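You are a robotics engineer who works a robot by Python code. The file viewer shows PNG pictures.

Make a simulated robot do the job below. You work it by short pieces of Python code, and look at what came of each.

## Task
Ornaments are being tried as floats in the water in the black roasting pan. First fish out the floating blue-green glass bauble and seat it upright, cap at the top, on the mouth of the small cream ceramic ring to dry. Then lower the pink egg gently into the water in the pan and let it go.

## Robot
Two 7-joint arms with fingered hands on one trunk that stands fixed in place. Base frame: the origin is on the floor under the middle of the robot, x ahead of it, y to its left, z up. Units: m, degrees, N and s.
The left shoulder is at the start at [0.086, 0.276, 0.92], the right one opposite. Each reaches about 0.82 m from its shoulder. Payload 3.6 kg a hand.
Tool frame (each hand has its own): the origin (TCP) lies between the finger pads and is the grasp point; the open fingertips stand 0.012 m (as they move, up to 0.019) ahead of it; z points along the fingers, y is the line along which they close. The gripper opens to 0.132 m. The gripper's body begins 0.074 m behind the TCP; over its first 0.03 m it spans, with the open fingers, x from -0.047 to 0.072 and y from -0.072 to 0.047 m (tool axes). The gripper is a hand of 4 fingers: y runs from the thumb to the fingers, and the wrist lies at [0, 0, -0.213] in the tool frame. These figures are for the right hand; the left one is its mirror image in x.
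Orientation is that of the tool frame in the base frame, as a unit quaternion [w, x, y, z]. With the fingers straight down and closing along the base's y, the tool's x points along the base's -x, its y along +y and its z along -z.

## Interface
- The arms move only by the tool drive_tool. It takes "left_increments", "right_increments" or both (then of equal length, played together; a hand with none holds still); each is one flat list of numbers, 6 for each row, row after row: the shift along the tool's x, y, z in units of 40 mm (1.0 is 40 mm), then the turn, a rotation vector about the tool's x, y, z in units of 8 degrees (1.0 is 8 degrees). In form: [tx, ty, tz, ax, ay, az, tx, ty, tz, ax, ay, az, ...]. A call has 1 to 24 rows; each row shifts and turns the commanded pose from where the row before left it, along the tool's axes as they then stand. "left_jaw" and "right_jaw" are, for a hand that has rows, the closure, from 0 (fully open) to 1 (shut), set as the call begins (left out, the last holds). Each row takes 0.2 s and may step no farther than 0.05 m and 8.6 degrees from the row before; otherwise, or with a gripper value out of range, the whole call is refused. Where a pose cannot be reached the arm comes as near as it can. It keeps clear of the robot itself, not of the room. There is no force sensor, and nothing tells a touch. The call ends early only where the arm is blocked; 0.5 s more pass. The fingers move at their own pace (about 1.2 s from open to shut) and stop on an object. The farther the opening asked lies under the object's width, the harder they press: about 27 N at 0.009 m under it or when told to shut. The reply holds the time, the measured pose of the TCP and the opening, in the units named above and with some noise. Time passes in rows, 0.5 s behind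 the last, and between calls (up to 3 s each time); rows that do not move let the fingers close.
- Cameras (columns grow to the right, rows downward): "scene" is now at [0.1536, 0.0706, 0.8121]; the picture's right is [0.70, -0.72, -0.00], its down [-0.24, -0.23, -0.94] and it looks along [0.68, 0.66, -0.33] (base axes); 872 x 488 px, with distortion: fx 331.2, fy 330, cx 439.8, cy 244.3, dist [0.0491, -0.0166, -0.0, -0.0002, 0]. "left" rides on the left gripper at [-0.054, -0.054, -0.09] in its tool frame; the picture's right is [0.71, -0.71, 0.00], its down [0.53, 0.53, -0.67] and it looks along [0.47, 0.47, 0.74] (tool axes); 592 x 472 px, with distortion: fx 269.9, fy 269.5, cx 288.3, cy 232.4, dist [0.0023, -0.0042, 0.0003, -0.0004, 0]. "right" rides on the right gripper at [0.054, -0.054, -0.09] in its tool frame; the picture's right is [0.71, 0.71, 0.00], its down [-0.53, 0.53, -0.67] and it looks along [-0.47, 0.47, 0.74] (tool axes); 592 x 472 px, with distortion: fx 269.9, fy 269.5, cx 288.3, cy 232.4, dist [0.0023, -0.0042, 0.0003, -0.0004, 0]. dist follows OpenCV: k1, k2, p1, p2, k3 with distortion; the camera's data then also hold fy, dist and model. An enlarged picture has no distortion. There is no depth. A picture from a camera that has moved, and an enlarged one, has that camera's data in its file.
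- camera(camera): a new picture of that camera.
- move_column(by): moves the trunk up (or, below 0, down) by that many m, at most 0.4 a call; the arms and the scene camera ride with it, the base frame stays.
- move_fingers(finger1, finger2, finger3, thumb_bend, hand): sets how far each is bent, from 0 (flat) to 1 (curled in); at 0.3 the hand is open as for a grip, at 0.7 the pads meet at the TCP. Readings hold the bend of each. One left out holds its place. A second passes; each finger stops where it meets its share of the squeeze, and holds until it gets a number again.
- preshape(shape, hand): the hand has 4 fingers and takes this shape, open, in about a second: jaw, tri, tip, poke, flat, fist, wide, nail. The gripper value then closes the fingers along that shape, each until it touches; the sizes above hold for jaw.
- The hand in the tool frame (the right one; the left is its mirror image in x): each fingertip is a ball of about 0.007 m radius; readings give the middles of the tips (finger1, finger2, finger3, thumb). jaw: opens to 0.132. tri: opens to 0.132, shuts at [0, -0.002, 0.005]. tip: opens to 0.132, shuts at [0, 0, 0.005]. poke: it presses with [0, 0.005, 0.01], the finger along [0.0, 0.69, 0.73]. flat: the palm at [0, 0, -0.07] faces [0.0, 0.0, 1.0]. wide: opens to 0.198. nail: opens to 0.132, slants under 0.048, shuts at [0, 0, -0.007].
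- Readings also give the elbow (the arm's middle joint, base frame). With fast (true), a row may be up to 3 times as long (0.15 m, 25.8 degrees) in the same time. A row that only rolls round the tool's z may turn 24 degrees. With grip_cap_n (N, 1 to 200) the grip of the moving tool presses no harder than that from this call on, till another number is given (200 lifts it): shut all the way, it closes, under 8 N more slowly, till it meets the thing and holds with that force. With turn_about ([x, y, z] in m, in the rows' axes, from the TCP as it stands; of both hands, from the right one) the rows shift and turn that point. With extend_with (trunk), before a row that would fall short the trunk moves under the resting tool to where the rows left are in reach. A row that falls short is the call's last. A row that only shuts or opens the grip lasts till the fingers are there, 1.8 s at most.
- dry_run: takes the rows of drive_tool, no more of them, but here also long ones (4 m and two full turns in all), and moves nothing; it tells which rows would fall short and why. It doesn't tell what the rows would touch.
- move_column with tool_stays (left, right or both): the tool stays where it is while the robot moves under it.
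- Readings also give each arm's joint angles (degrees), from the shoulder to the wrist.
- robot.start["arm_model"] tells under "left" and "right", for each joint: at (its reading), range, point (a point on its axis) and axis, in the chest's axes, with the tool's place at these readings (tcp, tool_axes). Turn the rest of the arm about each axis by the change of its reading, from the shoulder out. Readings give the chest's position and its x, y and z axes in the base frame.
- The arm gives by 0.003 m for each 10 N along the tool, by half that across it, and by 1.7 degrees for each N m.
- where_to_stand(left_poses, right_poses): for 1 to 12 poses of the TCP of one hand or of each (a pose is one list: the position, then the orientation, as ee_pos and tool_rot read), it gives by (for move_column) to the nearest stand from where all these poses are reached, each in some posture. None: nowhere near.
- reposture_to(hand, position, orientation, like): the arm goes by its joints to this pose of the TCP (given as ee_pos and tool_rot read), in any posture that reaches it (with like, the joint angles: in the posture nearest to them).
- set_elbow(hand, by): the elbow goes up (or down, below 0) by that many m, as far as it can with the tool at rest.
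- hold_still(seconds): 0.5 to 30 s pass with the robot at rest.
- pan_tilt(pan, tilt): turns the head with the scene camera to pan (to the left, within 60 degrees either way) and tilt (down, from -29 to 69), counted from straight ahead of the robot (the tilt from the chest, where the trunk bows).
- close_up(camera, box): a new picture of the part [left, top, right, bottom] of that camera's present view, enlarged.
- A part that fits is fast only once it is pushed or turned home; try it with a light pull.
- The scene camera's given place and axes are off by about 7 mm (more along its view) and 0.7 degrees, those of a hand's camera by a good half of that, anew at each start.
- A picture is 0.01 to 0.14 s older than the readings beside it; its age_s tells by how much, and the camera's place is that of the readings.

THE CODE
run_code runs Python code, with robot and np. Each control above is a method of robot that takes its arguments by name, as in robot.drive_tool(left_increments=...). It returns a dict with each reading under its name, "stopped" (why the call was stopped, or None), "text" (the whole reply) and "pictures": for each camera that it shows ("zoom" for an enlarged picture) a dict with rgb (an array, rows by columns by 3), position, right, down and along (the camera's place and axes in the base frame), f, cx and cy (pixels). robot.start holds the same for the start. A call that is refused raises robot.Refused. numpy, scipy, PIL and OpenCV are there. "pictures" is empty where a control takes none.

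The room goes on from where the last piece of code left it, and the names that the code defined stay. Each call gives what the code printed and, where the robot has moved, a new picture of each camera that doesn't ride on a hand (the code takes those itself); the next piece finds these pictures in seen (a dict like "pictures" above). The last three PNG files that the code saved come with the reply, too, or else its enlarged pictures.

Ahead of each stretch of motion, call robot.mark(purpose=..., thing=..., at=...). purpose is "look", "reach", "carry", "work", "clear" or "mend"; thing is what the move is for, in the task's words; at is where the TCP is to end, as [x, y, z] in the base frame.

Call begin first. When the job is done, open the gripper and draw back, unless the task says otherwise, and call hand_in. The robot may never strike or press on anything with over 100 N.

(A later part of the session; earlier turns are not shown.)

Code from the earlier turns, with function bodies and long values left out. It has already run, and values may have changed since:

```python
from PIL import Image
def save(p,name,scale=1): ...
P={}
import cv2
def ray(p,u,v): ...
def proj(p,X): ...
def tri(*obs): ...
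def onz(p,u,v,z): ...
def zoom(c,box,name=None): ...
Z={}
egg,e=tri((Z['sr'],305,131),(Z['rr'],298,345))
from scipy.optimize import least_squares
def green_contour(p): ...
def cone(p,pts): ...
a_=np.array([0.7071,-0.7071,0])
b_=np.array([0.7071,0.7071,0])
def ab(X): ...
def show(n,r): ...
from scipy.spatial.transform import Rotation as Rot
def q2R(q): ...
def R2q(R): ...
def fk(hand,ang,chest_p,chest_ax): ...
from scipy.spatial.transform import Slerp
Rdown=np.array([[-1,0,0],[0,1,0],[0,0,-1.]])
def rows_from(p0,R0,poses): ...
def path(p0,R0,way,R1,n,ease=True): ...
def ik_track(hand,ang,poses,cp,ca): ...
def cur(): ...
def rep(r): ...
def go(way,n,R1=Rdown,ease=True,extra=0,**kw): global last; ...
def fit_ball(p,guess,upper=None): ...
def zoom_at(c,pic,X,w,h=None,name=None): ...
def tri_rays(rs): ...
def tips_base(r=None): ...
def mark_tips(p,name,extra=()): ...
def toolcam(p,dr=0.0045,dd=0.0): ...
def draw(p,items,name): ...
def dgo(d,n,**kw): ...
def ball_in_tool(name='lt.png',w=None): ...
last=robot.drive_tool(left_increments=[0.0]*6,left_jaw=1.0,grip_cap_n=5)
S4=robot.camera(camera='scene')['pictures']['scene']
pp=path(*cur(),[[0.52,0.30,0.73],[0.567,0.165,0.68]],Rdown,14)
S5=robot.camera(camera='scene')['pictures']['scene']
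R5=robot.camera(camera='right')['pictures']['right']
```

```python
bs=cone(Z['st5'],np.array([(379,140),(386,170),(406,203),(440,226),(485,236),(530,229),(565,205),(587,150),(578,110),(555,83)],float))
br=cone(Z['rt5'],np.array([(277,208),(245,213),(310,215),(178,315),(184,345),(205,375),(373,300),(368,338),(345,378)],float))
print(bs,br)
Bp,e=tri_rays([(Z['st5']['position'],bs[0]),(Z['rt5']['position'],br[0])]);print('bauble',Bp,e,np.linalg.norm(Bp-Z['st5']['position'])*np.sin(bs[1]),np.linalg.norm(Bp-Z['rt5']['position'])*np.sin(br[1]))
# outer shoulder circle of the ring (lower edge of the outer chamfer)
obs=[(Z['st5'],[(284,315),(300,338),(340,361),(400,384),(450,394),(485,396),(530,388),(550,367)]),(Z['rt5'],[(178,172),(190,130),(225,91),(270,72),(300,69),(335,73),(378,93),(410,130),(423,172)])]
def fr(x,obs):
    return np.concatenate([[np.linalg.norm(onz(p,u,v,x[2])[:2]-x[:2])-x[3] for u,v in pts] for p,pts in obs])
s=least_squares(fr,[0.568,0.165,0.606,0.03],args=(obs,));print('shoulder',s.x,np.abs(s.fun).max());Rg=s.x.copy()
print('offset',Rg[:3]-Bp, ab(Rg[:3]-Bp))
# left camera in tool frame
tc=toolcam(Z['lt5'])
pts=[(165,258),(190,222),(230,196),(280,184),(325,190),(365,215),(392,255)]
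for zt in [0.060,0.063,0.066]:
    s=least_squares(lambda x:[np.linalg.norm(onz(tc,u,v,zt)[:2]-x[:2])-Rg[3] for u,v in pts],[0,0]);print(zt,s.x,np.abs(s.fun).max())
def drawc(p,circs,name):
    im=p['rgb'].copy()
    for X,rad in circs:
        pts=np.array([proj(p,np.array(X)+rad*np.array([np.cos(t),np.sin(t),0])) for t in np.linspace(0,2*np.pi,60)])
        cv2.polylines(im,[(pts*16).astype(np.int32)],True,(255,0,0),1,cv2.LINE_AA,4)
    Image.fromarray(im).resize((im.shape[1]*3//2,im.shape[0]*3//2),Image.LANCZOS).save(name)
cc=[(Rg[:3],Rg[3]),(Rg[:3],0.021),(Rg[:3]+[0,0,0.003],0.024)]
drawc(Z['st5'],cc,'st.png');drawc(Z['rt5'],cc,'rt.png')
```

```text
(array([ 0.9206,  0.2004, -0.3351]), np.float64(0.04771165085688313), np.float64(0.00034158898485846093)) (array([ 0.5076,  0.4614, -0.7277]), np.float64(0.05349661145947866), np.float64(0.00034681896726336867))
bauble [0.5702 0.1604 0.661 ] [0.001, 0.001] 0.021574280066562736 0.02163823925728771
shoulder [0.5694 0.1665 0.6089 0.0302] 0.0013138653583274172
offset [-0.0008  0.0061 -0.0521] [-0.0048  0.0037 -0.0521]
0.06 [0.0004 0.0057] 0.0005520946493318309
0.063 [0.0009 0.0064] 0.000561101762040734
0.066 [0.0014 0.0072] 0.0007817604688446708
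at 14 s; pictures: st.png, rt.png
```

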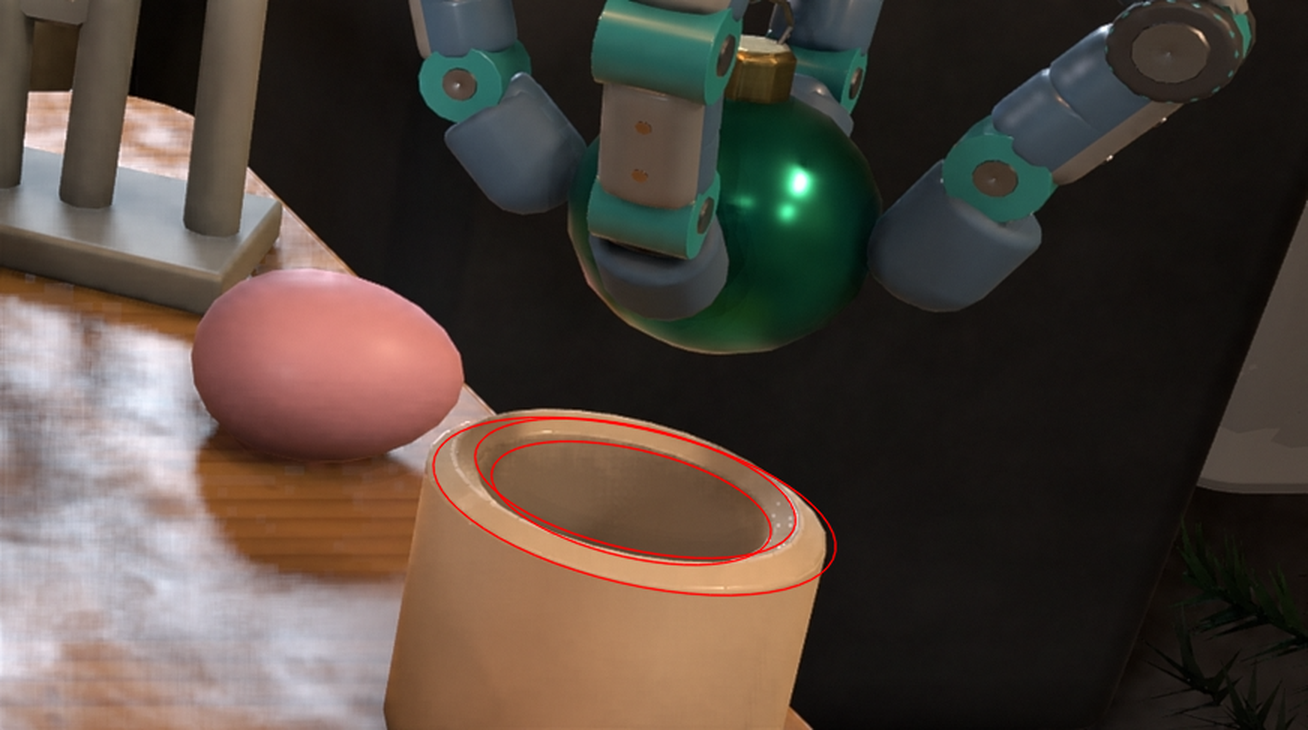

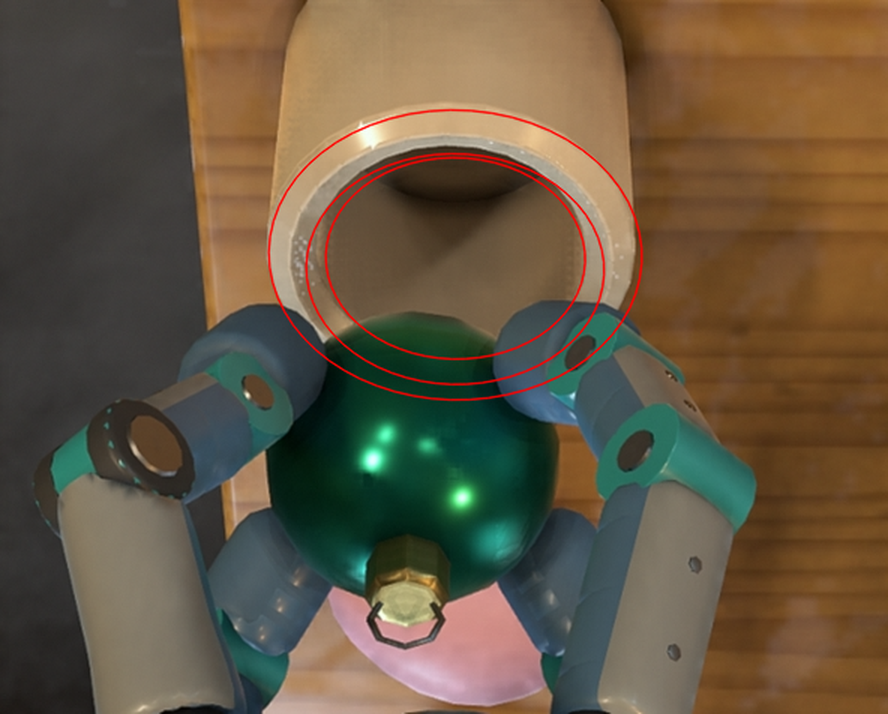

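```python
dgo([[-0.0005,0.005,-0.015],[-0.0005,0.0058,-0.038]],6)
Z['st6']=zoom_at('scene',S5,[0.568,0.165,0.615],110,80,name='st.png')
Z['rt6']=zoom_at('right',R5,[0.568,0.165,0.615],70,70,name='rt.png')
Z['lt6']=zoom('left',[160,100,400,292],'lt.png')
```

```text
stopped None t 16.2 pos [0.5658, 0.1708, 0.6309] rot [0.003, -0.001, 1.0, 0.0] w 0.0418
 tips [[-0.0255, -0.0003, 0.0053], [0.0001, 0.0269, 0.0044], [0.0271, -0.0002, 0.0057], [0.0, -0.0269, 0.0054]] bend [0.58, 0.58, 0.58, 0.57]
 ang [83.6, 42.5, -69.2, 80.4, -98.7, 85.9, -35.3] elbow [0.3736, 0.386, 0.873] [-0.0088  0.5371  0.873 ] chest [0.0445, 0.0003, 0.908]
at 16 s; pictures: scene, st.png, rt.png, lt.png
```

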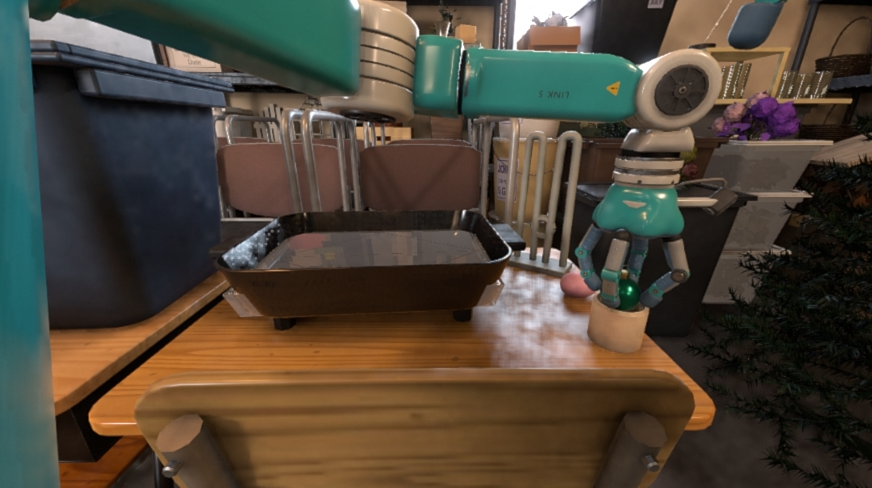

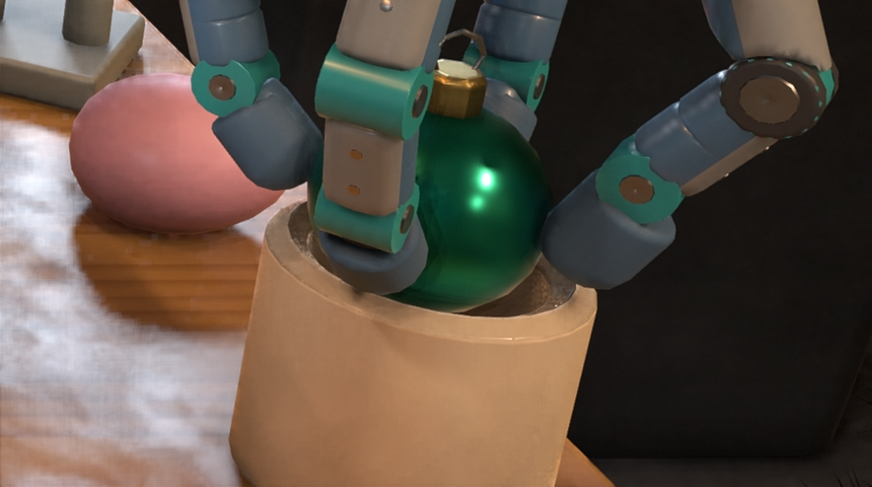

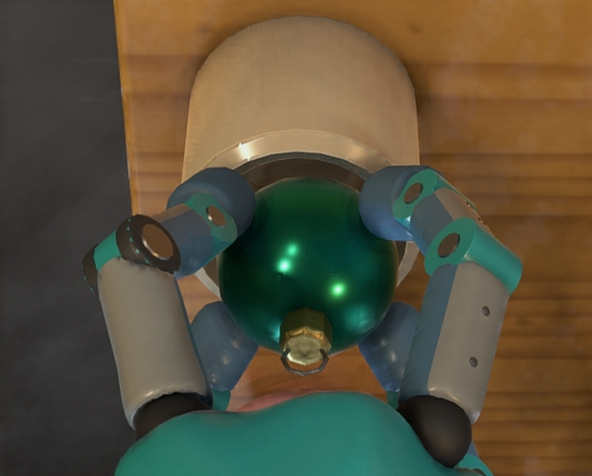

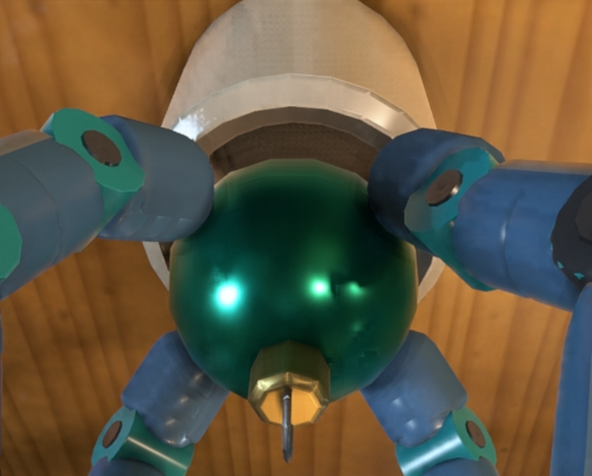

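```python
bs=cone(Z['st6'],np.array([(309,180),(400,302),(440,311),(480,306),(515,285),(538,260),(551,205),(545,175),(525,140),(497,116)],float))
br=cone(Z['rt6'],np.array([(305,178),(275,183),(340,184),(218,270),(224,300),(243,328),(398,265),(393,298),(372,330)],float))
Bp,e=tri_rays([(Z['st6']['position'],bs[0]),(Z['rt6']['position'],br[0])]);print('bauble',Bp,e,bs[2],br[2],np.linalg.norm(Bp-Z['st6']['position'])*np.sin(bs[1]),np.linalg.norm(Bp-Z['rt6']['position'])*np.sin(br[1]))
obs=[(Z['st6'],[(265,243),(282,272),(330,302),(400,328),(470,341),(520,342),(570,333),(596,310)]),(Z['rt6'],[(205,169),(235,146),(270,133),(300,130),(335,133),(372,148),(200,278),(410,270)])]
s=least_squares(fr,[0.568,0.165,0.606,0.03],args=(obs,));print('shoulder',s.x,np.abs(s.fun).max());Rg=s.x.copy()
print('offset',Rg[:3]-Bp, ab(Rg[:3]-Bp))
tc=toolcam(Z['lt6'])
pts=[(175,125),(215,94),(260,77),(295,73),(335,77),(375,93),(412,122),(143,245),(158,283),(440,272)]
s=least_squares(lambda x:[np.linalg.norm(onz(tc,u,v,x[2])[:2]-x[:2])-0.0298 for u,v in pts],[0,0,0.02]);print(s.x,np.abs(s.fun).max())
bl=cone(tc,np.array([(293,158),(255,163),(330,163),(169,280),(175,325),(200,365),(235,390),(417,280),(410,330),(385,368),(350,391)],float));print(tc['position']+bl[0]*0.0218/np.sin(bl[1]),bl[2])
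pts=[(225,143),(260,126),(295,122),(335,127),(368,143)]
print([np.linalg.norm(onz(tc,u,v,s.x[2]-0.003)[:2]-s.x[:2]) for u,v in pts])
```

```text
bauble [0.5684 0.1683 0.6219] [0.0012, 0.0012] 0.0005148889345320785 0.00028014562750718465 0.021581891396482557 0.02133764240689087
shoulder [0.5682 0.1664 0.609  0.0299] 0.001907637111171482
offset [-0.0002 -0.0019 -0.0129] [ 0.0012 -0.0015 -0.0129]
[-0.003  -0.0042  0.0146] 0.0005925387450374658
[-0.0011 -0.0019  0.003 ] 0.0016591704251694935
[np.float64(0.0227528809500348), np.float64(0.02332320871149618), np.float64(0.023373356258736384), np.float64(0.023508902455007377), np.float64(0.02321917856779628)]
at 16 s; pictures: none, as the robot has not moved
```

```python
dgo([[0.001,-0.0018,-0.003]],2)
Z['st7']=zoom_at('scene',S5,[0.568,0.165,0.615],110,80,name='st.png')
Z['rt7']=zoom_at('right',R5,[0.568,0.165,0.615],70,70,name='rt.png')
Z['lt7']=zoom('left',[160,100,400,292],'lt.png')
```

```text
stopped None t 17.1 pos [0.5672, 0.1688, 0.6279] rot [-0.001, -0.002, 1.0, 0.004] w 0.0422
 tips [[-0.0267, 0.0003, 0.0049], [0.0001, 0.0269, 0.0044], [0.0271, -0.0002, 0.0057], [0.0, -0.0269, 0.0054]] bend [0.58, 0.58, 0.58, 0.57]
 ang [83.8, 41.6, -69.4, 79.3, -98.7, 86.1, -35.6] elbow [0.3774, 0.3824, 0.8673] [-0.0035  0.5373  0.8673] chest [0.0445, 0.0003, 0.908]
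at 17 s; pictures: scene, st.png, rt.png, lt.png
```

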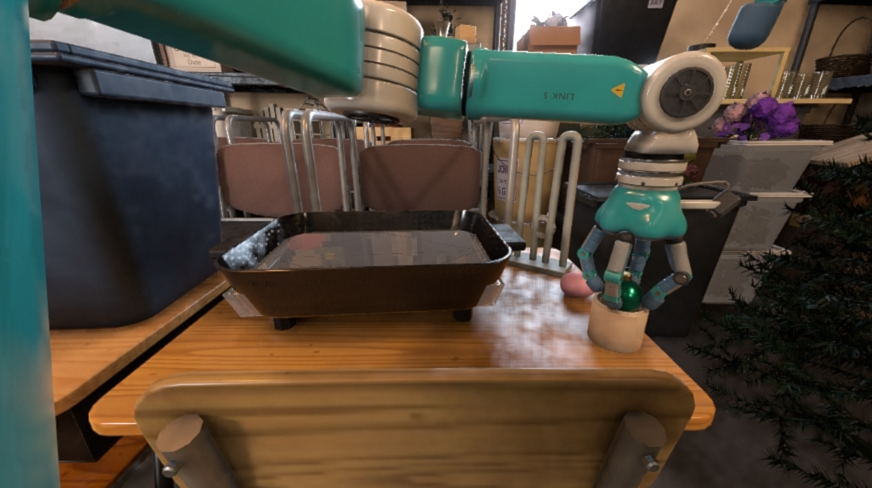

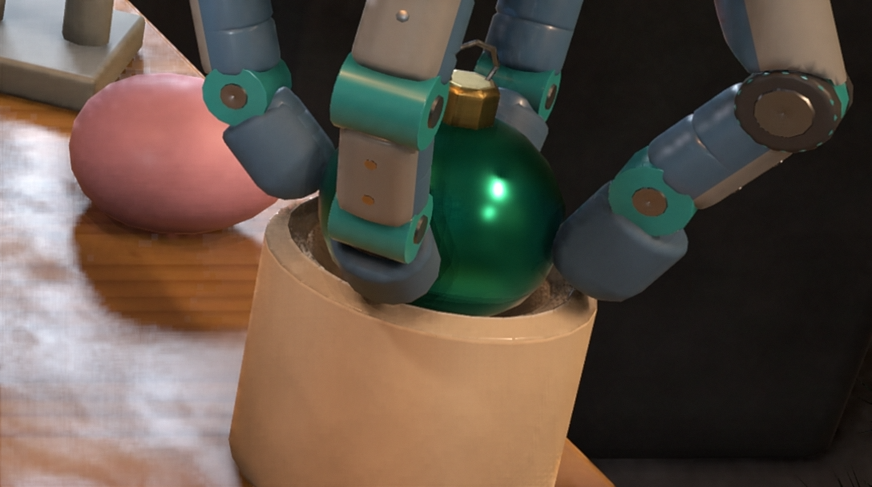

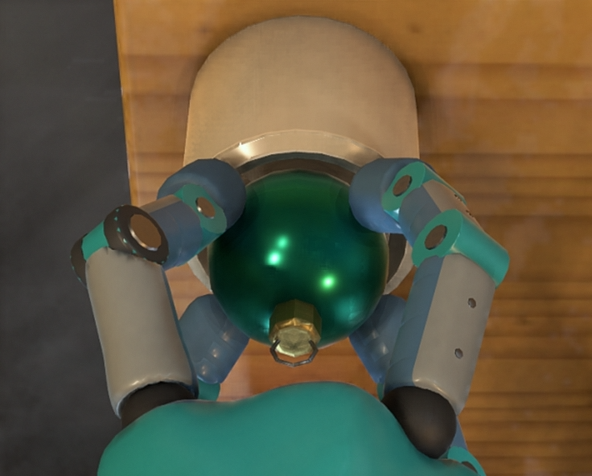

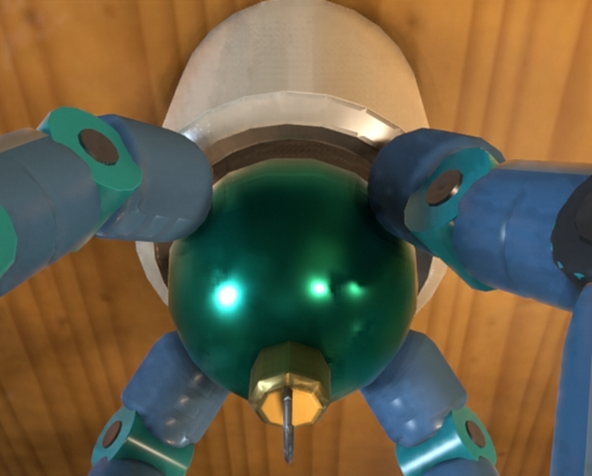

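```python
robot.mark(purpose='clear',thing='blue-green glass bauble',at=[0.567,0.168,0.69])
last=robot.drive_tool(left_increments=[0.0]*6,left_jaw=0.42);rep(last)
Z['st8']=zoom_at('scene',S5,[0.568,0.165,0.615],110,80,name='st.png')
Z['rt8']=zoom_at('right',R5,[0.568,0.165,0.615],70,70,name='rt.png')
L8=robot.camera(camera='left')['pictures']['left'];save(L8,'lt.png',1.5)
```

```text
stopped None t 18.5 pos [0.5671, 0.1688, 0.6278] rot [-0.001, -0.002, 1.0, 0.004] w 0.0754
 tips [[-0.0442, -0.0003, 0.0051], [0.0003, 0.0437, 0.0052], [0.0446, -0.0001, 0.005], [0.0001, -0.0455, 0.0048]] bend [0.47, 0.47, 0.47, 0.47]
 ang [83.8, 41.6, -69.4, 79.3, -98.7, 86.1, -35.6] elbow [0.3774, 0.3824, 0.8673] [-0.0035  0.5373  0.8673] chest [0.0444, 0.0003, 0.908]
at 19 s; pictures: scene, st.png, rt.png, lt.png
```

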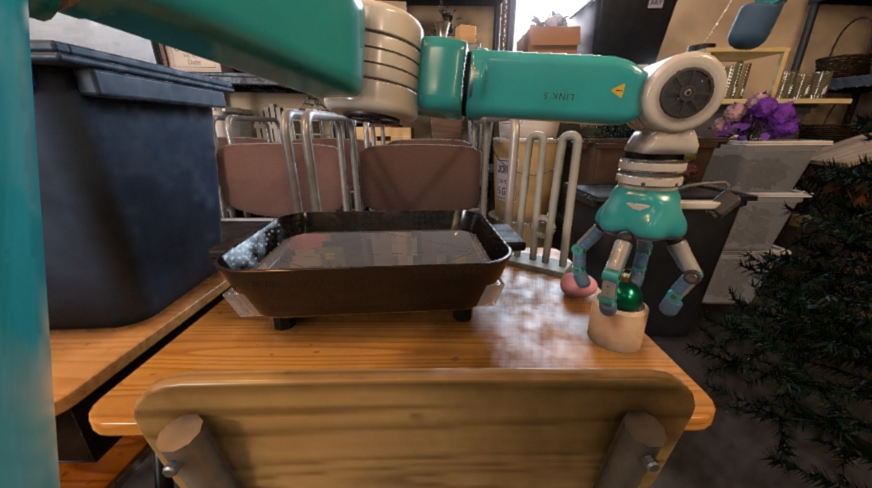

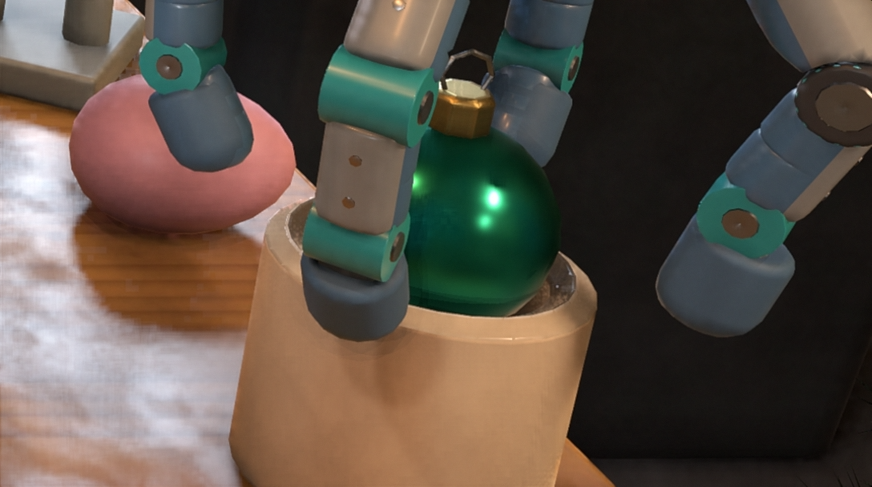

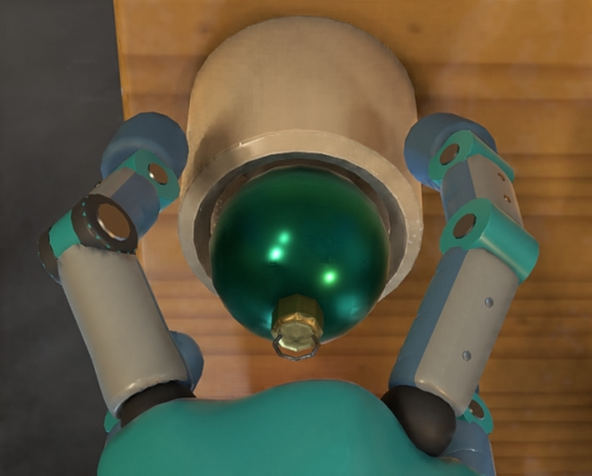

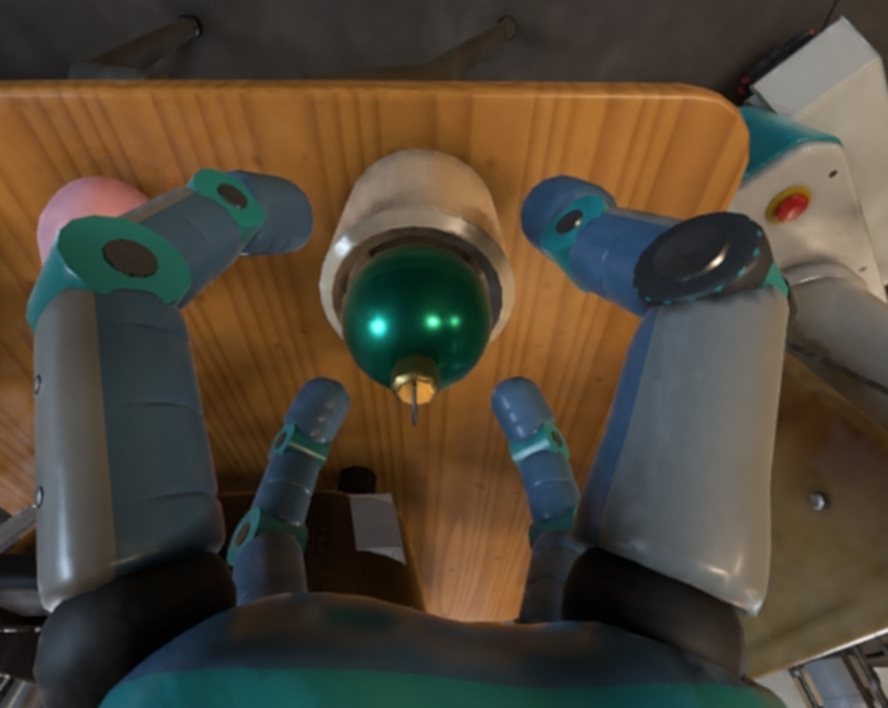

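```python
def pink_hull(p,g):
    im=p['rgb'].astype(int);hsv=cv2.cvtColor(p['rgb'],cv2.COLOR_RGB2HSV).astype(int)
    m=(((hsv[...,0]<=7)|(hsv[...,0]>140))&(hsv[...,1]>25)&(hsv[...,1]<175)&(hsv[...,2]>70)).astype(np.uint8)
    m=cv2.morphologyEx(m,cv2.MORPH_OPEN,np.ones((9,9),np.uint8))
    cs,_=cv2.findContours(m,cv2.RETR_EXTERNAL,cv2.CHAIN_APPROX_NONE)
    cs=[c for c in cs if cv2.contourArea(c)>1500]
    c=min(cs,key=lambda c:np.linalg.norm(c[:,0,:].mean(0)-g));return cv2.convexHull(c)[:,0,:].astype(float)
def projN(p,X):
    X=X-p['position'];z=X@p['along'];return np.c_[p['cx']+p['f']*(X@p['right'])/z,p['cy']+p['f']*(X@p['down'])/z]
th,ph=np.meshgrid(np.linspace(0,np.pi,60),np.linspace(0,2*np.pi,72));th=th.ravel();ph=ph.ravel()
def eggpts(x):
    c=x[:3];yaw,A,B,k,pit=x[3:8]
    e1=np.array([np.cos(yaw)*np.cos(pit),np.sin(yaw)*np.cos(pit),np.sin(pit)]);e2=np.array([-np.sin(yaw),np.cos(yaw),0]);e3=np.cross(e1,e2)
    r=B*np.sin(th)*(1-k*np.cos(th))
    return c+np.outer(A*np.cos(th),e1)+np.outer(r*np.cos(ph),e2)+np.outer(r*np.sin(ph),e3)
dirs=np.array([[np.cos(t),np.sin(t)] for t in np.linspace(0,2*np.pi,36,endpoint=False)])
H={k:pink_hull(Z[k],proj(Z[k],egg)) for k in ['sr','rr']}
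def fe(x):
    X=eggpts(x);out=[]
    for k,sh in [('sr',np.zeros(2)),('rr',x[8:10])]:
        out.append(((projN(Z[k],X)+sh)@dirs.T).max(0)-(H[k]@dirs.T).max(0))
    return np.r_[np.concatenate(out),x[8:10]*0.05]
s=least_squares(fe,[*egg,np.radians(-58),0.028,0.02,0.1,0,0,0],x_scale=[.001]*3+[.05,.001,.001,.02,.05,1,1],loss='soft_l1');E=s.x;print(E,np.degrees(E[3]),np.degrees(E[7]),np.std(s.fun))
ims=[]
for k in H:
    im=Z[k]['rgb'].copy();cv2.polylines(im,[H[k].astype(np.int32)],True,(0,255,0),1)
    cv2.polylines(im,[cv2.convexHull((projN(Z[k],eggpts(E))+(E[8:10] if k=='rr' else 0)).astype(np.int32))],True,(0,0,255),1);Image.fromarray(im).save(k+'_e.png')
```

```text
[  0.5994   0.2296   0.6016  -1.172    0.0249   0.0185   0.1059   0.0337
 -62.0384  36.1225] -67.15189755426702 1.9297441299566624 2.2226753349978448
at 19 s; pictures: sr_e.png, rr_e.png
```

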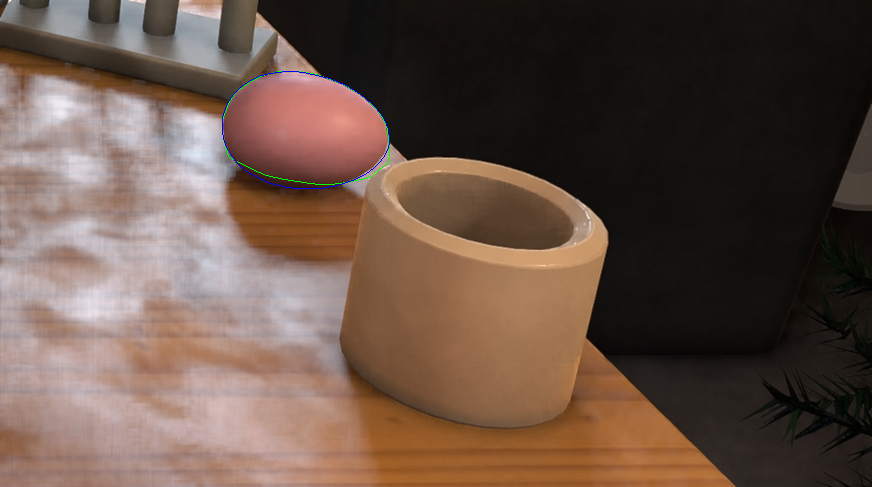

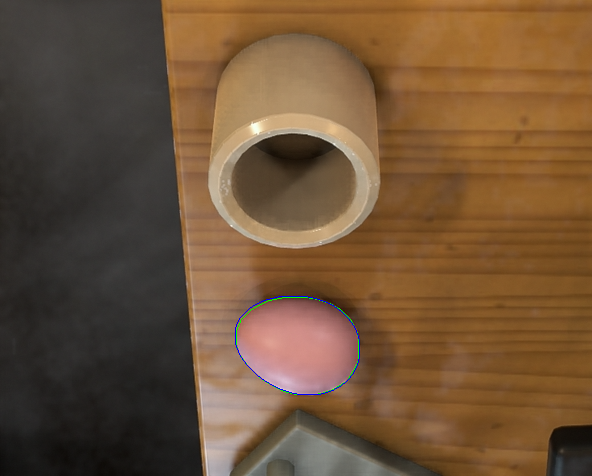

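```python
def Rz(d): return Rot.from_euler('z',d,degrees=True).as_matrix()
def Rtilt(az,t):  # fingers point toward azimuth az by t degrees
    ax=np.array([np.sin(np.radians(az)),-np.cos(np.radians(az)),0]);return Rot.from_rotvec(ax*np.radians(t)).as_matrix()
Regg=Rtilt(24,6)@Rz(-21)@Rdown;print(Regg[:,2])
G=np.array([0.648,0.2495,0.585]);pre=G-0.068*Regg[:,2]
p,R=cur()
pp=path(p,R,[[0.568,0.170,0.668],[0.598,0.202,0.688],pre],Regg,11)
sl=Slerp([0,1],Rot.from_matrix([R,Regg]))
pp=[(q,sl(np.clip((i-2)/8,0,1)).as_matrix()) for i,(q,_) in enumerate(pp)]
for (q,_),(an,pts) in zip(pp+[(G,Regg)],ik_track('left',last['left_joint angles'],pp+[(G,Regg)],last['chest position'],last['chest axes'])):
    print(q,an.round(0),'elbow',ab(pts[3]),'wrist',pts[5])
print(robot.dry_run(left_increments=rows_from(p,R,pp+[(G,Regg)]))['text'])
```

```text
[ 0.0955  0.0425 -0.9945]
[0.5671 0.1688 0.6367] [ 84.  42. -69.  80. -98.  87. -35.] elbow [-0.0049  0.5383  0.8714] wrist [0.5676 0.1672 0.8496]
[0.5673 0.1691 0.6495] [ 85.  42. -69.  80. -97.  88. -35.] elbow [-0.0053  0.5395  0.8779] wrist [0.5677 0.1674 0.8624]
[0.5677 0.1696 0.6632] [ 86.  43. -68.  81. -96.  89. -35.] elbow [-0.0056  0.5406  0.8848] wrist [0.5682 0.168  0.8761]
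[0.5708 0.1731 0.6743] [ 87.  44. -68.  81. -96.  90. -38.] elbow [-0.0068  0.5418  0.8913] wrist [0.5689 0.1701 0.8871]
[0.5841 0.1873 0.6841] [ 88.  45. -68.  78. -96.  90. -44.] elbow [-0.009   0.5434  0.8977] wrist [0.5797 0.1831 0.8969]
[0.599 0.203 0.688] [ 89.  45. -68.  75. -96.  90. -50.] elbow [-0.0103  0.5442  0.901 ] wrist [0.5919 0.1977 0.9007]
[0.6108 0.2153 0.6852] [ 89.  45. -68.  72. -97.  89. -55.] elbow [-0.0107  0.5444  0.9007] wrist [0.6012 0.209  0.8978]
[0.6215 0.2263 0.6783] [ 88.  45. -68.  69. -98.  88. -60.] elbow [-0.0105  0.5441  0.898 ] wrist [0.6092 0.2192 0.8907]
[0.6304 0.2355 0.669 ] [ 88.  45. -69.  67. -98.  86. -65.] elbow [-0.01    0.5435  0.8941] wrist [0.6155 0.2275 0.8812]
[0.6372 0.2423 0.6597] [ 87.  44. -69.  65. -99.  85. -69.] elbow [-0.0097  0.543   0.8899] wrist [0.6196 0.2338 0.8717]
[0.6415 0.2466 0.6526] [  87.   44.  -70.   64. -100.   83.  -73.] elbow [-0.0101  0.5428  0.8868] wrist [0.6212 0.2376 0.8643]
[0.648  0.2495 0.585 ] [  82.   39.  -71.   57. -102.   76.  -76.] elbow [0.0021 0.5311 0.8524] wrist [0.6277 0.2405 0.7967]
every row is in reach
left fingertips at the last pose, as now bent (base frame): [[0.691, 0.234, 0.583], [0.666, 0.29, 0.583], [0.609, 0.266, 0.576], [0.633, 0.208, 0.576]]
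at 19 s; pictures: scene
```

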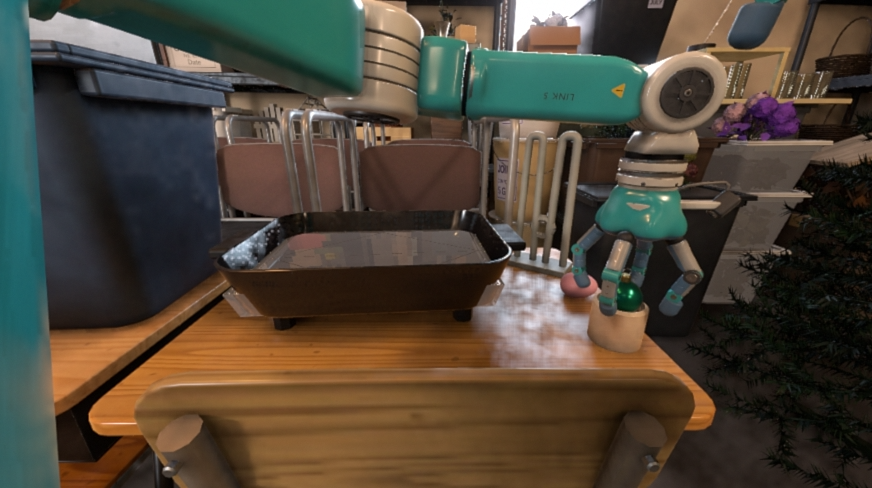

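```python
robot.mark(purpose='reach',thing='pink egg',at=[0.648,0.2495,0.585])
last=robot.drive_tool(left_increments=rows_from(p,R,pp));rep(last)
Z['st9']=zoom_at('scene',S5,[0.62,0.22,0.69],260,260,name='st.png')
Z['rt9']=zoom_at('right',R5,[0.61,0.21,0.61],130,130,name='rt.png')
Z['lt9']=zoom('left',[100,20,460,308],'lt.png')
```

```text
stopped None t 21.2 pos [0.6417, 0.2447, 0.653] rot [0.04, 0.185, 0.982, 0.029] w 0.0758
 tips [[-0.0442, -0.0003, 0.0051], [0.0003, 0.0437, 0.0052], [0.0446, -0.0001, 0.005], [0.0001, -0.0455, 0.0048]] bend [0.47, 0.47, 0.47, 0.47]
 ang [86.8, 44.0, -69.6, 64.1, -99.5, 83.4, -73.0] elbow [0.377, 0.3884, 0.889] [-0.0081  0.5412  0.889 ] chest [0.0444, 0.0003, 0.908]
at 21 s; pictures: scene, st.png, rt.png, lt.png
```

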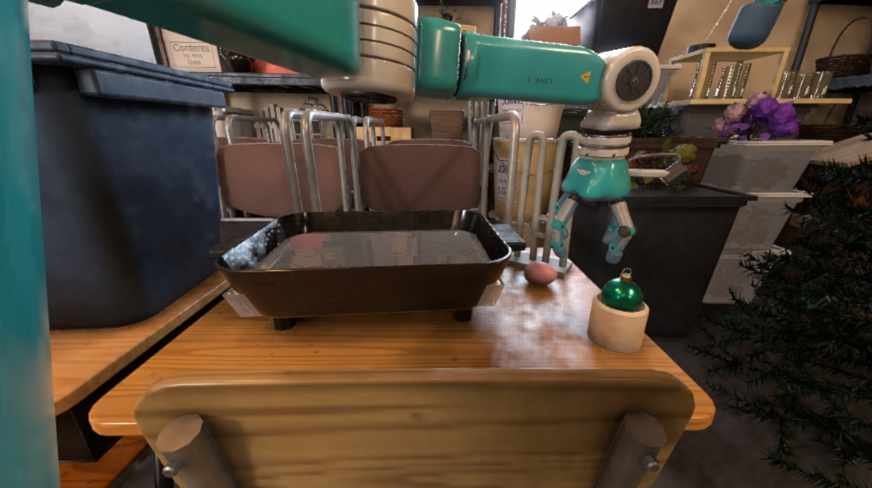

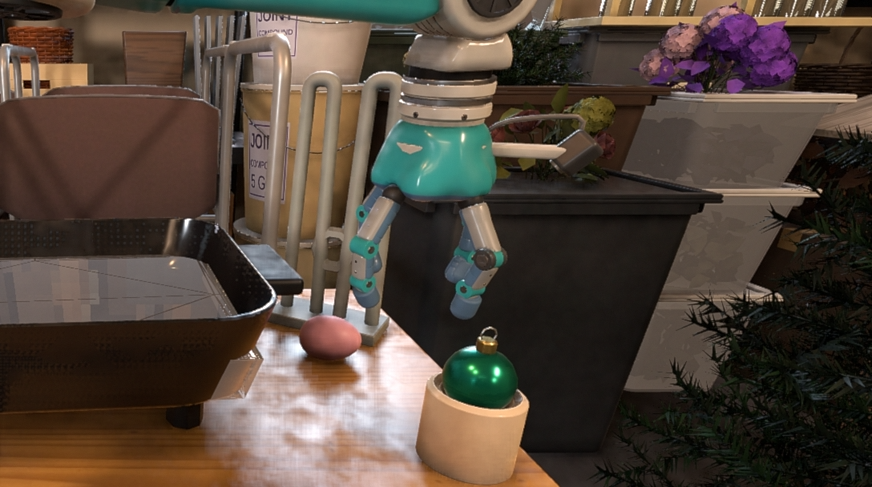

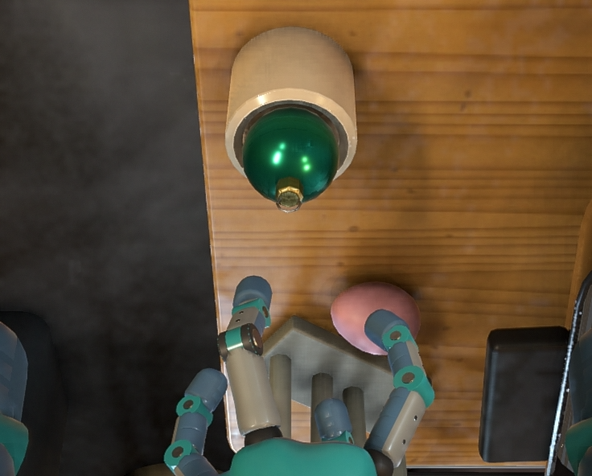

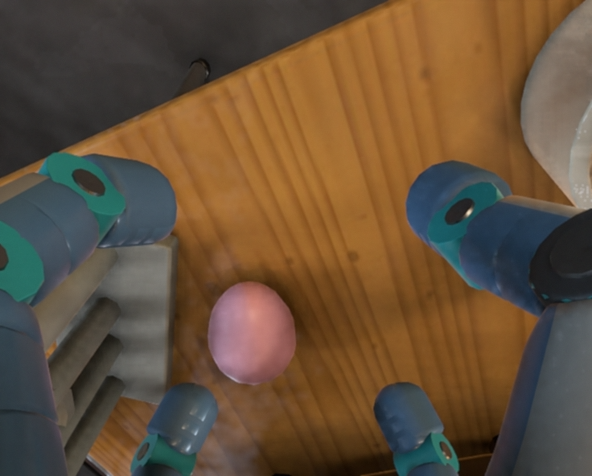

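```python
S9=robot.camera(camera='scene')['pictures']['scene'];L9=robot.camera(camera='left')['pictures']['left'];R9=robot.camera(camera='right')['pictures']['right']
e2,er=tri((Z['st9'],330,337),(Z['rt9'],376,318));print(e2,er,ab(e2))
Z['se']=zoom_at('scene',S9,e2+[0,0,0.02],110,90,name='st.png')
Z['re']=zoom_at('right',R9,e2,90,90,name='rt.png')
Z['le']=zoom('left',[80,110,380,350],'lt.png')
print(proj(Z['lt9'],e2))
```

```text
[0.6461 0.3099 0.5787] [0.0017, 0.0017] [0.2377 0.676  0.5787]
[262.9849 325.9993]
at 21 s; pictures: st.png, rt.png, lt.png
```

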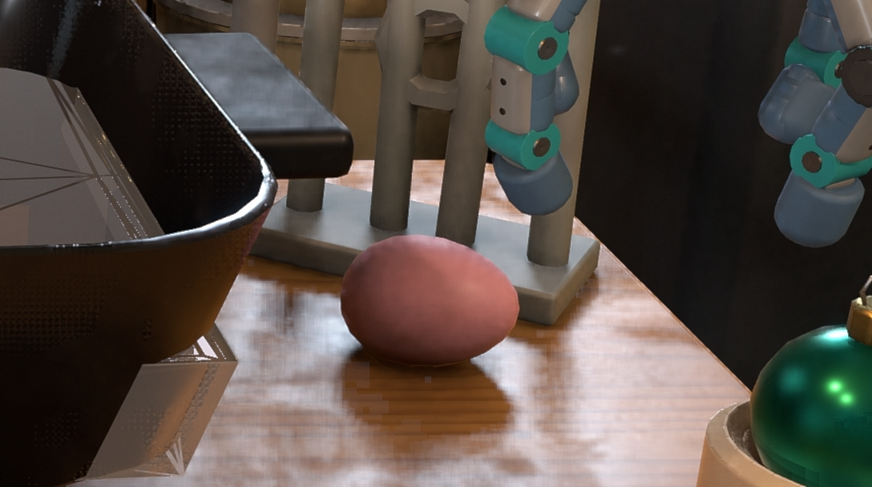

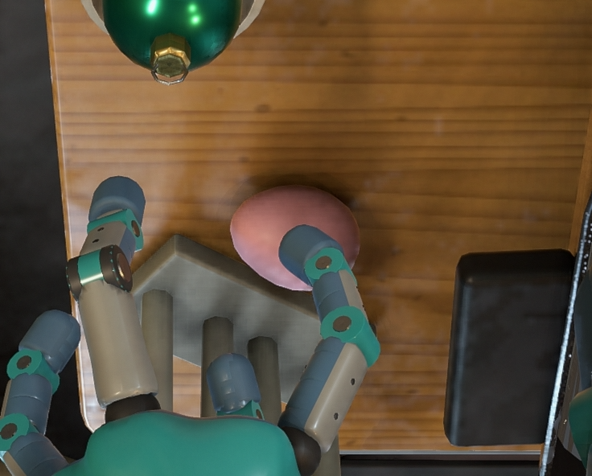

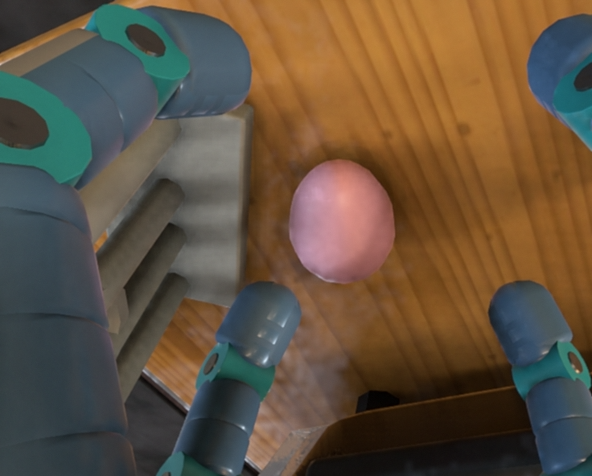

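```python
def onplane(p,u,v,axis,val):
    o,d=ray(p,u,v);return o+d*(val-o[axis])/d[axis]
for nm,pic,pts in [('w.075',L8,[(130,257),(232,196)]),('w.132',P['left'],[(112,253),(140,137)])]:
    tc=toolcam(pic);print(nm,[onplane(tc,u/1.5,v/1.5,1,-0.009) for u,v in pts])
tc=toolcam(zoom('left',[120,120,440,376]));print('w.042',[onplane(tc,u/1.5,v/1.5,1,-0.009) for u,v in [(47,185),(222,110)]])
tc=toolcam(L8);print('far',[onplane(tc,u/1.5,v/1.5,0,-0.009) for u,v in [(243,537),(284,438)]])
print('disc',[onplane(tc,u/1.5,v/1.5,1,-0.009) for u,v in [(58,245),(190,270),(110,215),(150,305)]])
# obstacles
show('post1',tri((Z['se'],548,259),(Z['re'],157,297)))
show('post2',tri((Z['se'],455,241),(Z['re'],217,324)))
show('post3',tri((Z['se'],388,225),(Z['re'],262,345)))
show('base corner',tri((Z['se'],553,296),(Z['re'],176,239)))
show('handle near',tri((Z['se'],347,134),(Z['re'],462,264)))
show('handle far',tri((Z['se'],250,36),(Z['re'],448,441)))
print('handle by right',[ab(onz(Z['re'],u,v,0.657)) for u,v in [(457,266),(445,438),(572,262)]])
print('handle low',tri((Z['se'],345,174),(Z['re'],464,254)))
# left camera, corrected
def leftcam(p):
    tc=toolcam(p);pp_,RR=cur();q=dict(p)
    q['position']=pp_+RR@tc['position']
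    for k in ['right','down','along']: q[k]=RR@tc[k]
    return q
lc=leftcam(Z['le'])
show('egg L+S',tri((lc,342,221),(Z['se'],430,300)))
show('egg L+R',tri((lc,342,221),(Z['re'],295,237)))
show('egg S+R',tri((Z['se'],430,300),(Z['re'],295,237)))
print('base edge',[onz(lc,u,v,0.573) for u,v in [(247,108),(235,300)]])
print('posts',[onz(lc,u,v,0.573) for u,v in [(166,196),(171,238),(177,285)]])
Z['lw']=zoom('left',[60,180,460,472],'lt.png')
Z['sw9']=zoom('scene',[480,20,720,300],'st.png')
```

```text
w.075 [array([-0.0597, -0.009 , -0.0421]), array([-0.056 , -0.009 , -0.0145])]
w.132 [array([-0.0614, -0.009 , -0.0432]), array([-0.0714, -0.009 , -0.0169])]
w.042 [array([-0.0511, -0.009 , -0.038 ]), array([-0.0419, -0.009 , -0.0119])]
far [array([-0.009 ,  0.0552, -0.0444]), array([-0.009 ,  0.0495, -0.016 ])]
disc [array([-0.0655, -0.009 , -0.0465]), array([-0.0534, -0.009 , -0.0381]), array([-0.0649, -0.009 , -0.0372]), array([-0.0543, -0.009 , -0.0477])]
post1 [0.7198 0.3038 0.5711] ab [0.2942 0.7238 0.5711] [0.0021, 0.0021]
post2 [0.716  0.3364 0.5697] ab [0.2684 0.7442 0.5697] [0.002, 0.002]
post3 [0.7119 0.3606 0.5702] ab [0.2484 0.7584 0.5702] [0.0019, 0.0019]
base corner [0.6876 0.2855 0.5716] ab [0.2843 0.6881 0.5716] [0.0042, 0.0042]
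handle near [0.5596 0.293  0.6564] ab [0.1885 0.6028 0.6564] [0.0048, 0.0048]
handle far [0.6267 0.3688 0.6558] ab [0.1823 0.704  0.6558] [0.0032, 0.0032]
handle by right [array([0.1941, 0.5974, 0.657 ]), array([0.1867, 0.6956, 0.657 ]), array([0.1573, 0.5954, 0.657 ])]
handle low (array([0.5619, 0.2962, 0.646 ]), [0.0019, 0.0019])
egg L+S [0.645  0.3116 0.5805] ab [0.2358 0.6764 0.5805] [0.0016, 0.0016]
egg L+R [0.6451 0.3092 0.5811] ab [0.2375 0.6748 0.5811] [0.003, 0.003]
egg S+R [0.6465 0.3099 0.5779] ab [0.238  0.6763 0.5779] [0.0015, 0.0015]
base edge [array([0.6925, 0.2861, 0.573 ]), array([0.676, 0.396, 0.573])]
posts [array([0.7159, 0.3435, 0.573 ]), array([0.7111, 0.3679, 0.573 ]), array([0.7047, 0.3998, 0.573 ])]
at 21 s; pictures: lt.png, st.png
```

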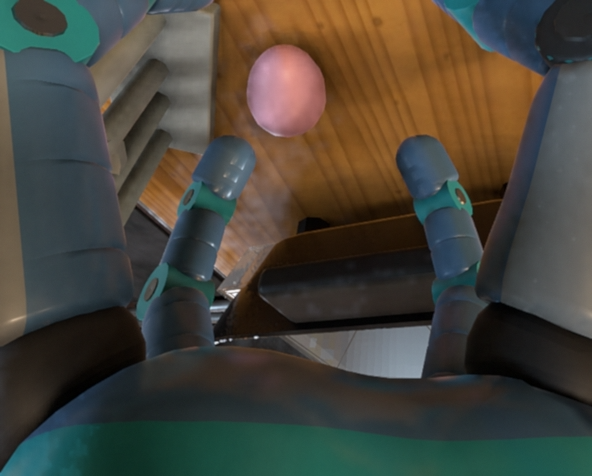

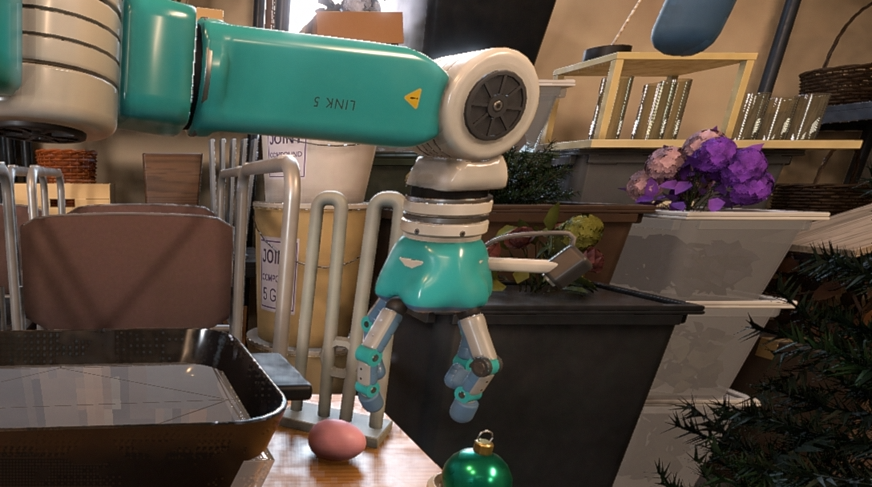

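```python
lw=leftcam(Z['lw'])
print('handle top edge',[ab(onz(lw,u,v,0.658)) for u,v in [(264,294),(340,289),(428,283)]])
print('handle low edge',[ab(onz(lw,u,v,0.646)) for u,v in [(266,268),(340,259),(428,250)]])
print('rim',[ab(onz(lw,u,v,0.665)) for u,v in [(240,339),(340,331),(428,324)]])
def hand_spheres(w):
    k=(w-0.042)/0.033
    J=[(0.036,-0.078,0.012),(0.049+0.0085*k,-0.039-0.004*k,0.0115),(0.039+0.014*k,-0.012-0.003*k,0.0115),(w/2+0.007,0.005,0.009)]
    S=[]
    for d in [(1,0),(0,1),(-1,0),(0,-1)]:
        for (r0,z0,s0),(r1,z1,s1) in zip(J[:-1],J[1:]):
            for t in np.linspace(0,1,5):
                r=r0+(r1-r0)*t;S.append([d[0]*r,d[1]*r,z0+(z1-z0)*t,s0+(s1-s0)*t])
    for z,r in [(-0.082,0.039),(-0.095,0.039),(-0.11,0.034),(-0.13,0.028),(-0.15,0.028),(-0.17,0.03)]:
        for t in np.linspace(0,2*np.pi,16,endpoint=False): S.append([r*np.cos(t),r*np.sin(t),z,0.008])
    S.append([0,0,-0.213,0.06]);S.append([-0.06,-0.06,-0.10,0.022]);S.append([-0.05,-0.05,-0.125,0.01])
    return np.array(S)
def dbox(Q,lo,hi): return np.linalg.norm(np.maximum(0,np.maximum(np.array(lo)-Q,Q-np.array(hi))),axis=1)
posts=[(0.7205,0.305),(0.715,0.338),(0.710,0.363),(0.705,0.395)]
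nb=np.array([0.989,0.148,0]);tb=np.array([-0.148,0.989,0]);cb=np.array([0.690,0.286,0])
def clear(p,R,w):
    S=hand_spheres(w);X=p+S[:,:3]@R.T;r=S[:,3]
    Q=np.c_[X@a_,X@b_,X[:,2]];o={}
    o['handle']=(dbox(Q,[0.1,0.598,0.644],[0.189,0.705,0.659])-r).min()
    o['pan']=(dbox(Q,[-0.21,0.507,0.62],[0.157,0.78,0.665])-r).min()
    o['posts']=min((np.linalg.norm(np.c_[X[:,0]-x,X[:,1]-y,np.maximum(0,X[:,2]-0.803)],axis=1)-r-0.009).min() for x,y in posts)
    o['base']=(dbox(np.c_[(X-cb)@nb,(X-cb)@tb,X[:,2]],[0,0,0.5],[0.05,0.115,0.574])-r).min()
    o['desk']=(X[:,2]-r-0.56).min()
    o['bauble']=(np.linalg.norm(np.c_[X[:,0]-0.567,X[:,1]-0.169,np.maximum(0,X[:,2]-0.63)],axis=1)-r-0.03).min()
    return o
EG=np.array([0.645,0.311,0.5805])
out=[]
for yaw in [-25,-20,-15,-10,-5,0]:
    for az in [30,45,60,75,90,105]:
        for t in [0,8,12,16,20,25]:
            R=Rtilt(az,t)@Rz(yaw)@Rdown;g=EG-0.005*R[:,2]
            cs=[clear(g-h*R[:,2],R,0.064) for h in np.arange(0,0.09,0.01)]
            m={k:round(float(min(c[k] for c in cs)),4) for k in cs[0]}
            out.append((min(m['handle'],m['posts'],m['base']+0.004,m['desk']+0.006),yaw,az,t,m))
for yaw in [-25,-20,-15,-10,-5,0]:
    for o in sorted([o for o in out if o[1]==yaw],key=lambda o:-o[0])[:3]: print(o)
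```

```text
handle top edge [array([0.1657, 0.708 , 0.658 ]), array([0.1653, 0.6653, 0.658 ]), array([0.1652, 0.6221, 0.658 ])]
handle low edge [array([0.1699, 0.7078, 0.646 ]), array([0.1719, 0.664 , 0.646 ]), array([0.1725, 0.6196, 0.646 ])]
rim [array([0.1248, 0.745 , 0.665 ]), array([0.1318, 0.6776, 0.665 ]), array([0.1368, 0.629 , 0.665 ])]
(0.0016000000000000003, -25, 90, 25, {'handle': 0.003, 'pan': 0.0305, 'posts': 0.0173, 'base': -0.0024, 'desk': -0.0034, 'bauble': 0.0385})
(0.0009000000000000002, -25, 105, 20, {'handle': 0.0023, 'pan': 0.0303, 'posts': 0.0153, 'base': -0.0031, 'desk': 0.0013, 'bauble': 0.0509})
(-0.0007, -25, 90, 20, {'handle': -0.0007, 'pan': 0.0282, 'posts': 0.0168, 'base': -0.0015, 'desk': -0.0006, 'bauble': 0.0451})
(0.0012, -20, 90, 20, {'handle': 0.0012, 'pan': 0.0298, 'posts': 0.0136, 'base': -0.0023, 'desk': -0.001, 'bauble': 0.0466})
(0.001, -20, 90, 25, {'handle': 0.0049, 'pan': 0.032, 'posts': 0.0141, 'base': -0.003, 'desk': -0.004, 'bauble': 0.0404})
(0.0007, -20, 105, 16, {'handle': 0.0007, 'pan': 0.0298, 'posts': 0.0104, 'base': -0.0033, 'desk': 0.0027, 'bauble': 0.0557})
(0.001, -15, 75, 25, {'handle': 0.0028, 'pan': 0.0302, 'posts': 0.0135, 'base': -0.0008, 'desk': -0.005, 'bauble': 0.036})
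(0.0009, -15, 90, 16, {'handle': 0.0009, 'pan': 0.0298, 'posts': 0.0097, 'base': -0.0028, 'desk': 0.0011, 'bauble': 0.0533})
(0.0007999999999999999, -15, 90, 20, {'handle': 0.0036, 'pan': 0.0318, 'posts': 0.0106, 'base': -0.0032, 'desk': -0.0014, 'bauble': 0.0487})
(0.0024, -10, 75, 20, {'handle': 0.0024, 'pan': 0.0307, 'posts': 0.0104, 'base': -0.0004, 'desk': -0.0018, 'bauble': 0.0465})
(0.0011000000000000003, -10, 75, 25, {'handle': 0.0055, 'pan': 0.0325, 'posts': 0.0114, 'base': -0.0001, 'desk': -0.0049, 'bauble': 0.0386})
(0.001, -10, 90, 16, {'handle': 0.0036, 'pan': 0.0322, 'posts': 0.0064, 'base': -0.003, 'desk': 0.0009, 'bauble': 0.0557})
(0.0043, -5, 75, 20, {'handle': 0.0054, 'pan': 0.0335, 'posts': 0.0085, 'base': 0.0003, 'desk': -0.0016, 'bauble': 0.0494})
(0.0029, -5, 75, 16, {'handle': 0.0029, 'pan': 0.032, 'posts': 0.0066, 'base': -0.0001, 'desk': 0.0009, 'bauble': 0.0552})
(0.0022, -5, 60, 25, {'handle': 0.0022, 'pan': 0.0309, 'posts': 0.0125, 'base': 0.005, 'desk': -0.0034, 'bauble': 0.0374})
(0.0046, 0, 75, 16, {'handle': 0.005, 'pan': 0.0352, 'posts': 0.0048, 'base': 0.0006, 'desk': 0.0011, 'bauble': 0.0585})
(0.0046, 0, 75, 20, {'handle': 0.0067, 'pan': 0.0366, 'posts': 0.0067, 'base': 0.0013, 'desk': -0.0014, 'bauble': 0.0528})
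(0.0032, 0, 60, 25, {'handle': 0.0033, 'pan': 0.0343, 'posts': 0.0119, 'base': 0.0061, 'desk': -0.0028, 'bauble': 0.0407})
at 21 s; pictures: none, as the robot has not moved
```

```python
def fab(a,b,z): return a*a_+b*b_+np.array([0,0,z])
def drawl(p,lines,name,gain=1.0,sc=1.5):
    im=np.clip(255*(p['rgb']/255.)**(1/gain),0,255).astype(np.uint8).copy()
    for L in lines:
        pts=np.array([proj(p,X) for X in L])
        cv2.polylines(im,[(pts*16).astype(np.int32)],False,(255,0,0),1,cv2.LINE_AA,4)
    Image.fromarray(im).resize((int(im.shape[1]*sc),int(im.shape[0]*sc)),Image.LANCZOS).save(name)
lines=[[fab(0.155,0.60,0.657),fab(0.19,0.60,0.657),fab(0.184,0.703,0.657),fab(0.15,0.703,0.657)],[fab(0.19,0.60,0.645),fab(0.184,0.703,0.645)],[fab(0.157,0.56,0.663),fab(0.15,0.74,0.663)]]
Z['lh']=zoom('left',[190,280,400,440]);lh=leftcam(Z['lh'])
drawl(lh,lines,'lt.png',1.8);drawl(Z['se'],lines,'st.png',1.3);drawl(Z['re'],lines,'rt.png',1.3)
print(lh['position'],Z['lh']['position'],lh['along'],Z['lh']['along'])
```

```text
[0.6599 0.1698 0.7424] [0.6644 0.1721 0.7422] [-0.2023  0.6441 -0.7377] [-0.2016  0.6414 -0.7402]
at 21 s; pictures: lt.png, st.png, rt.png
```

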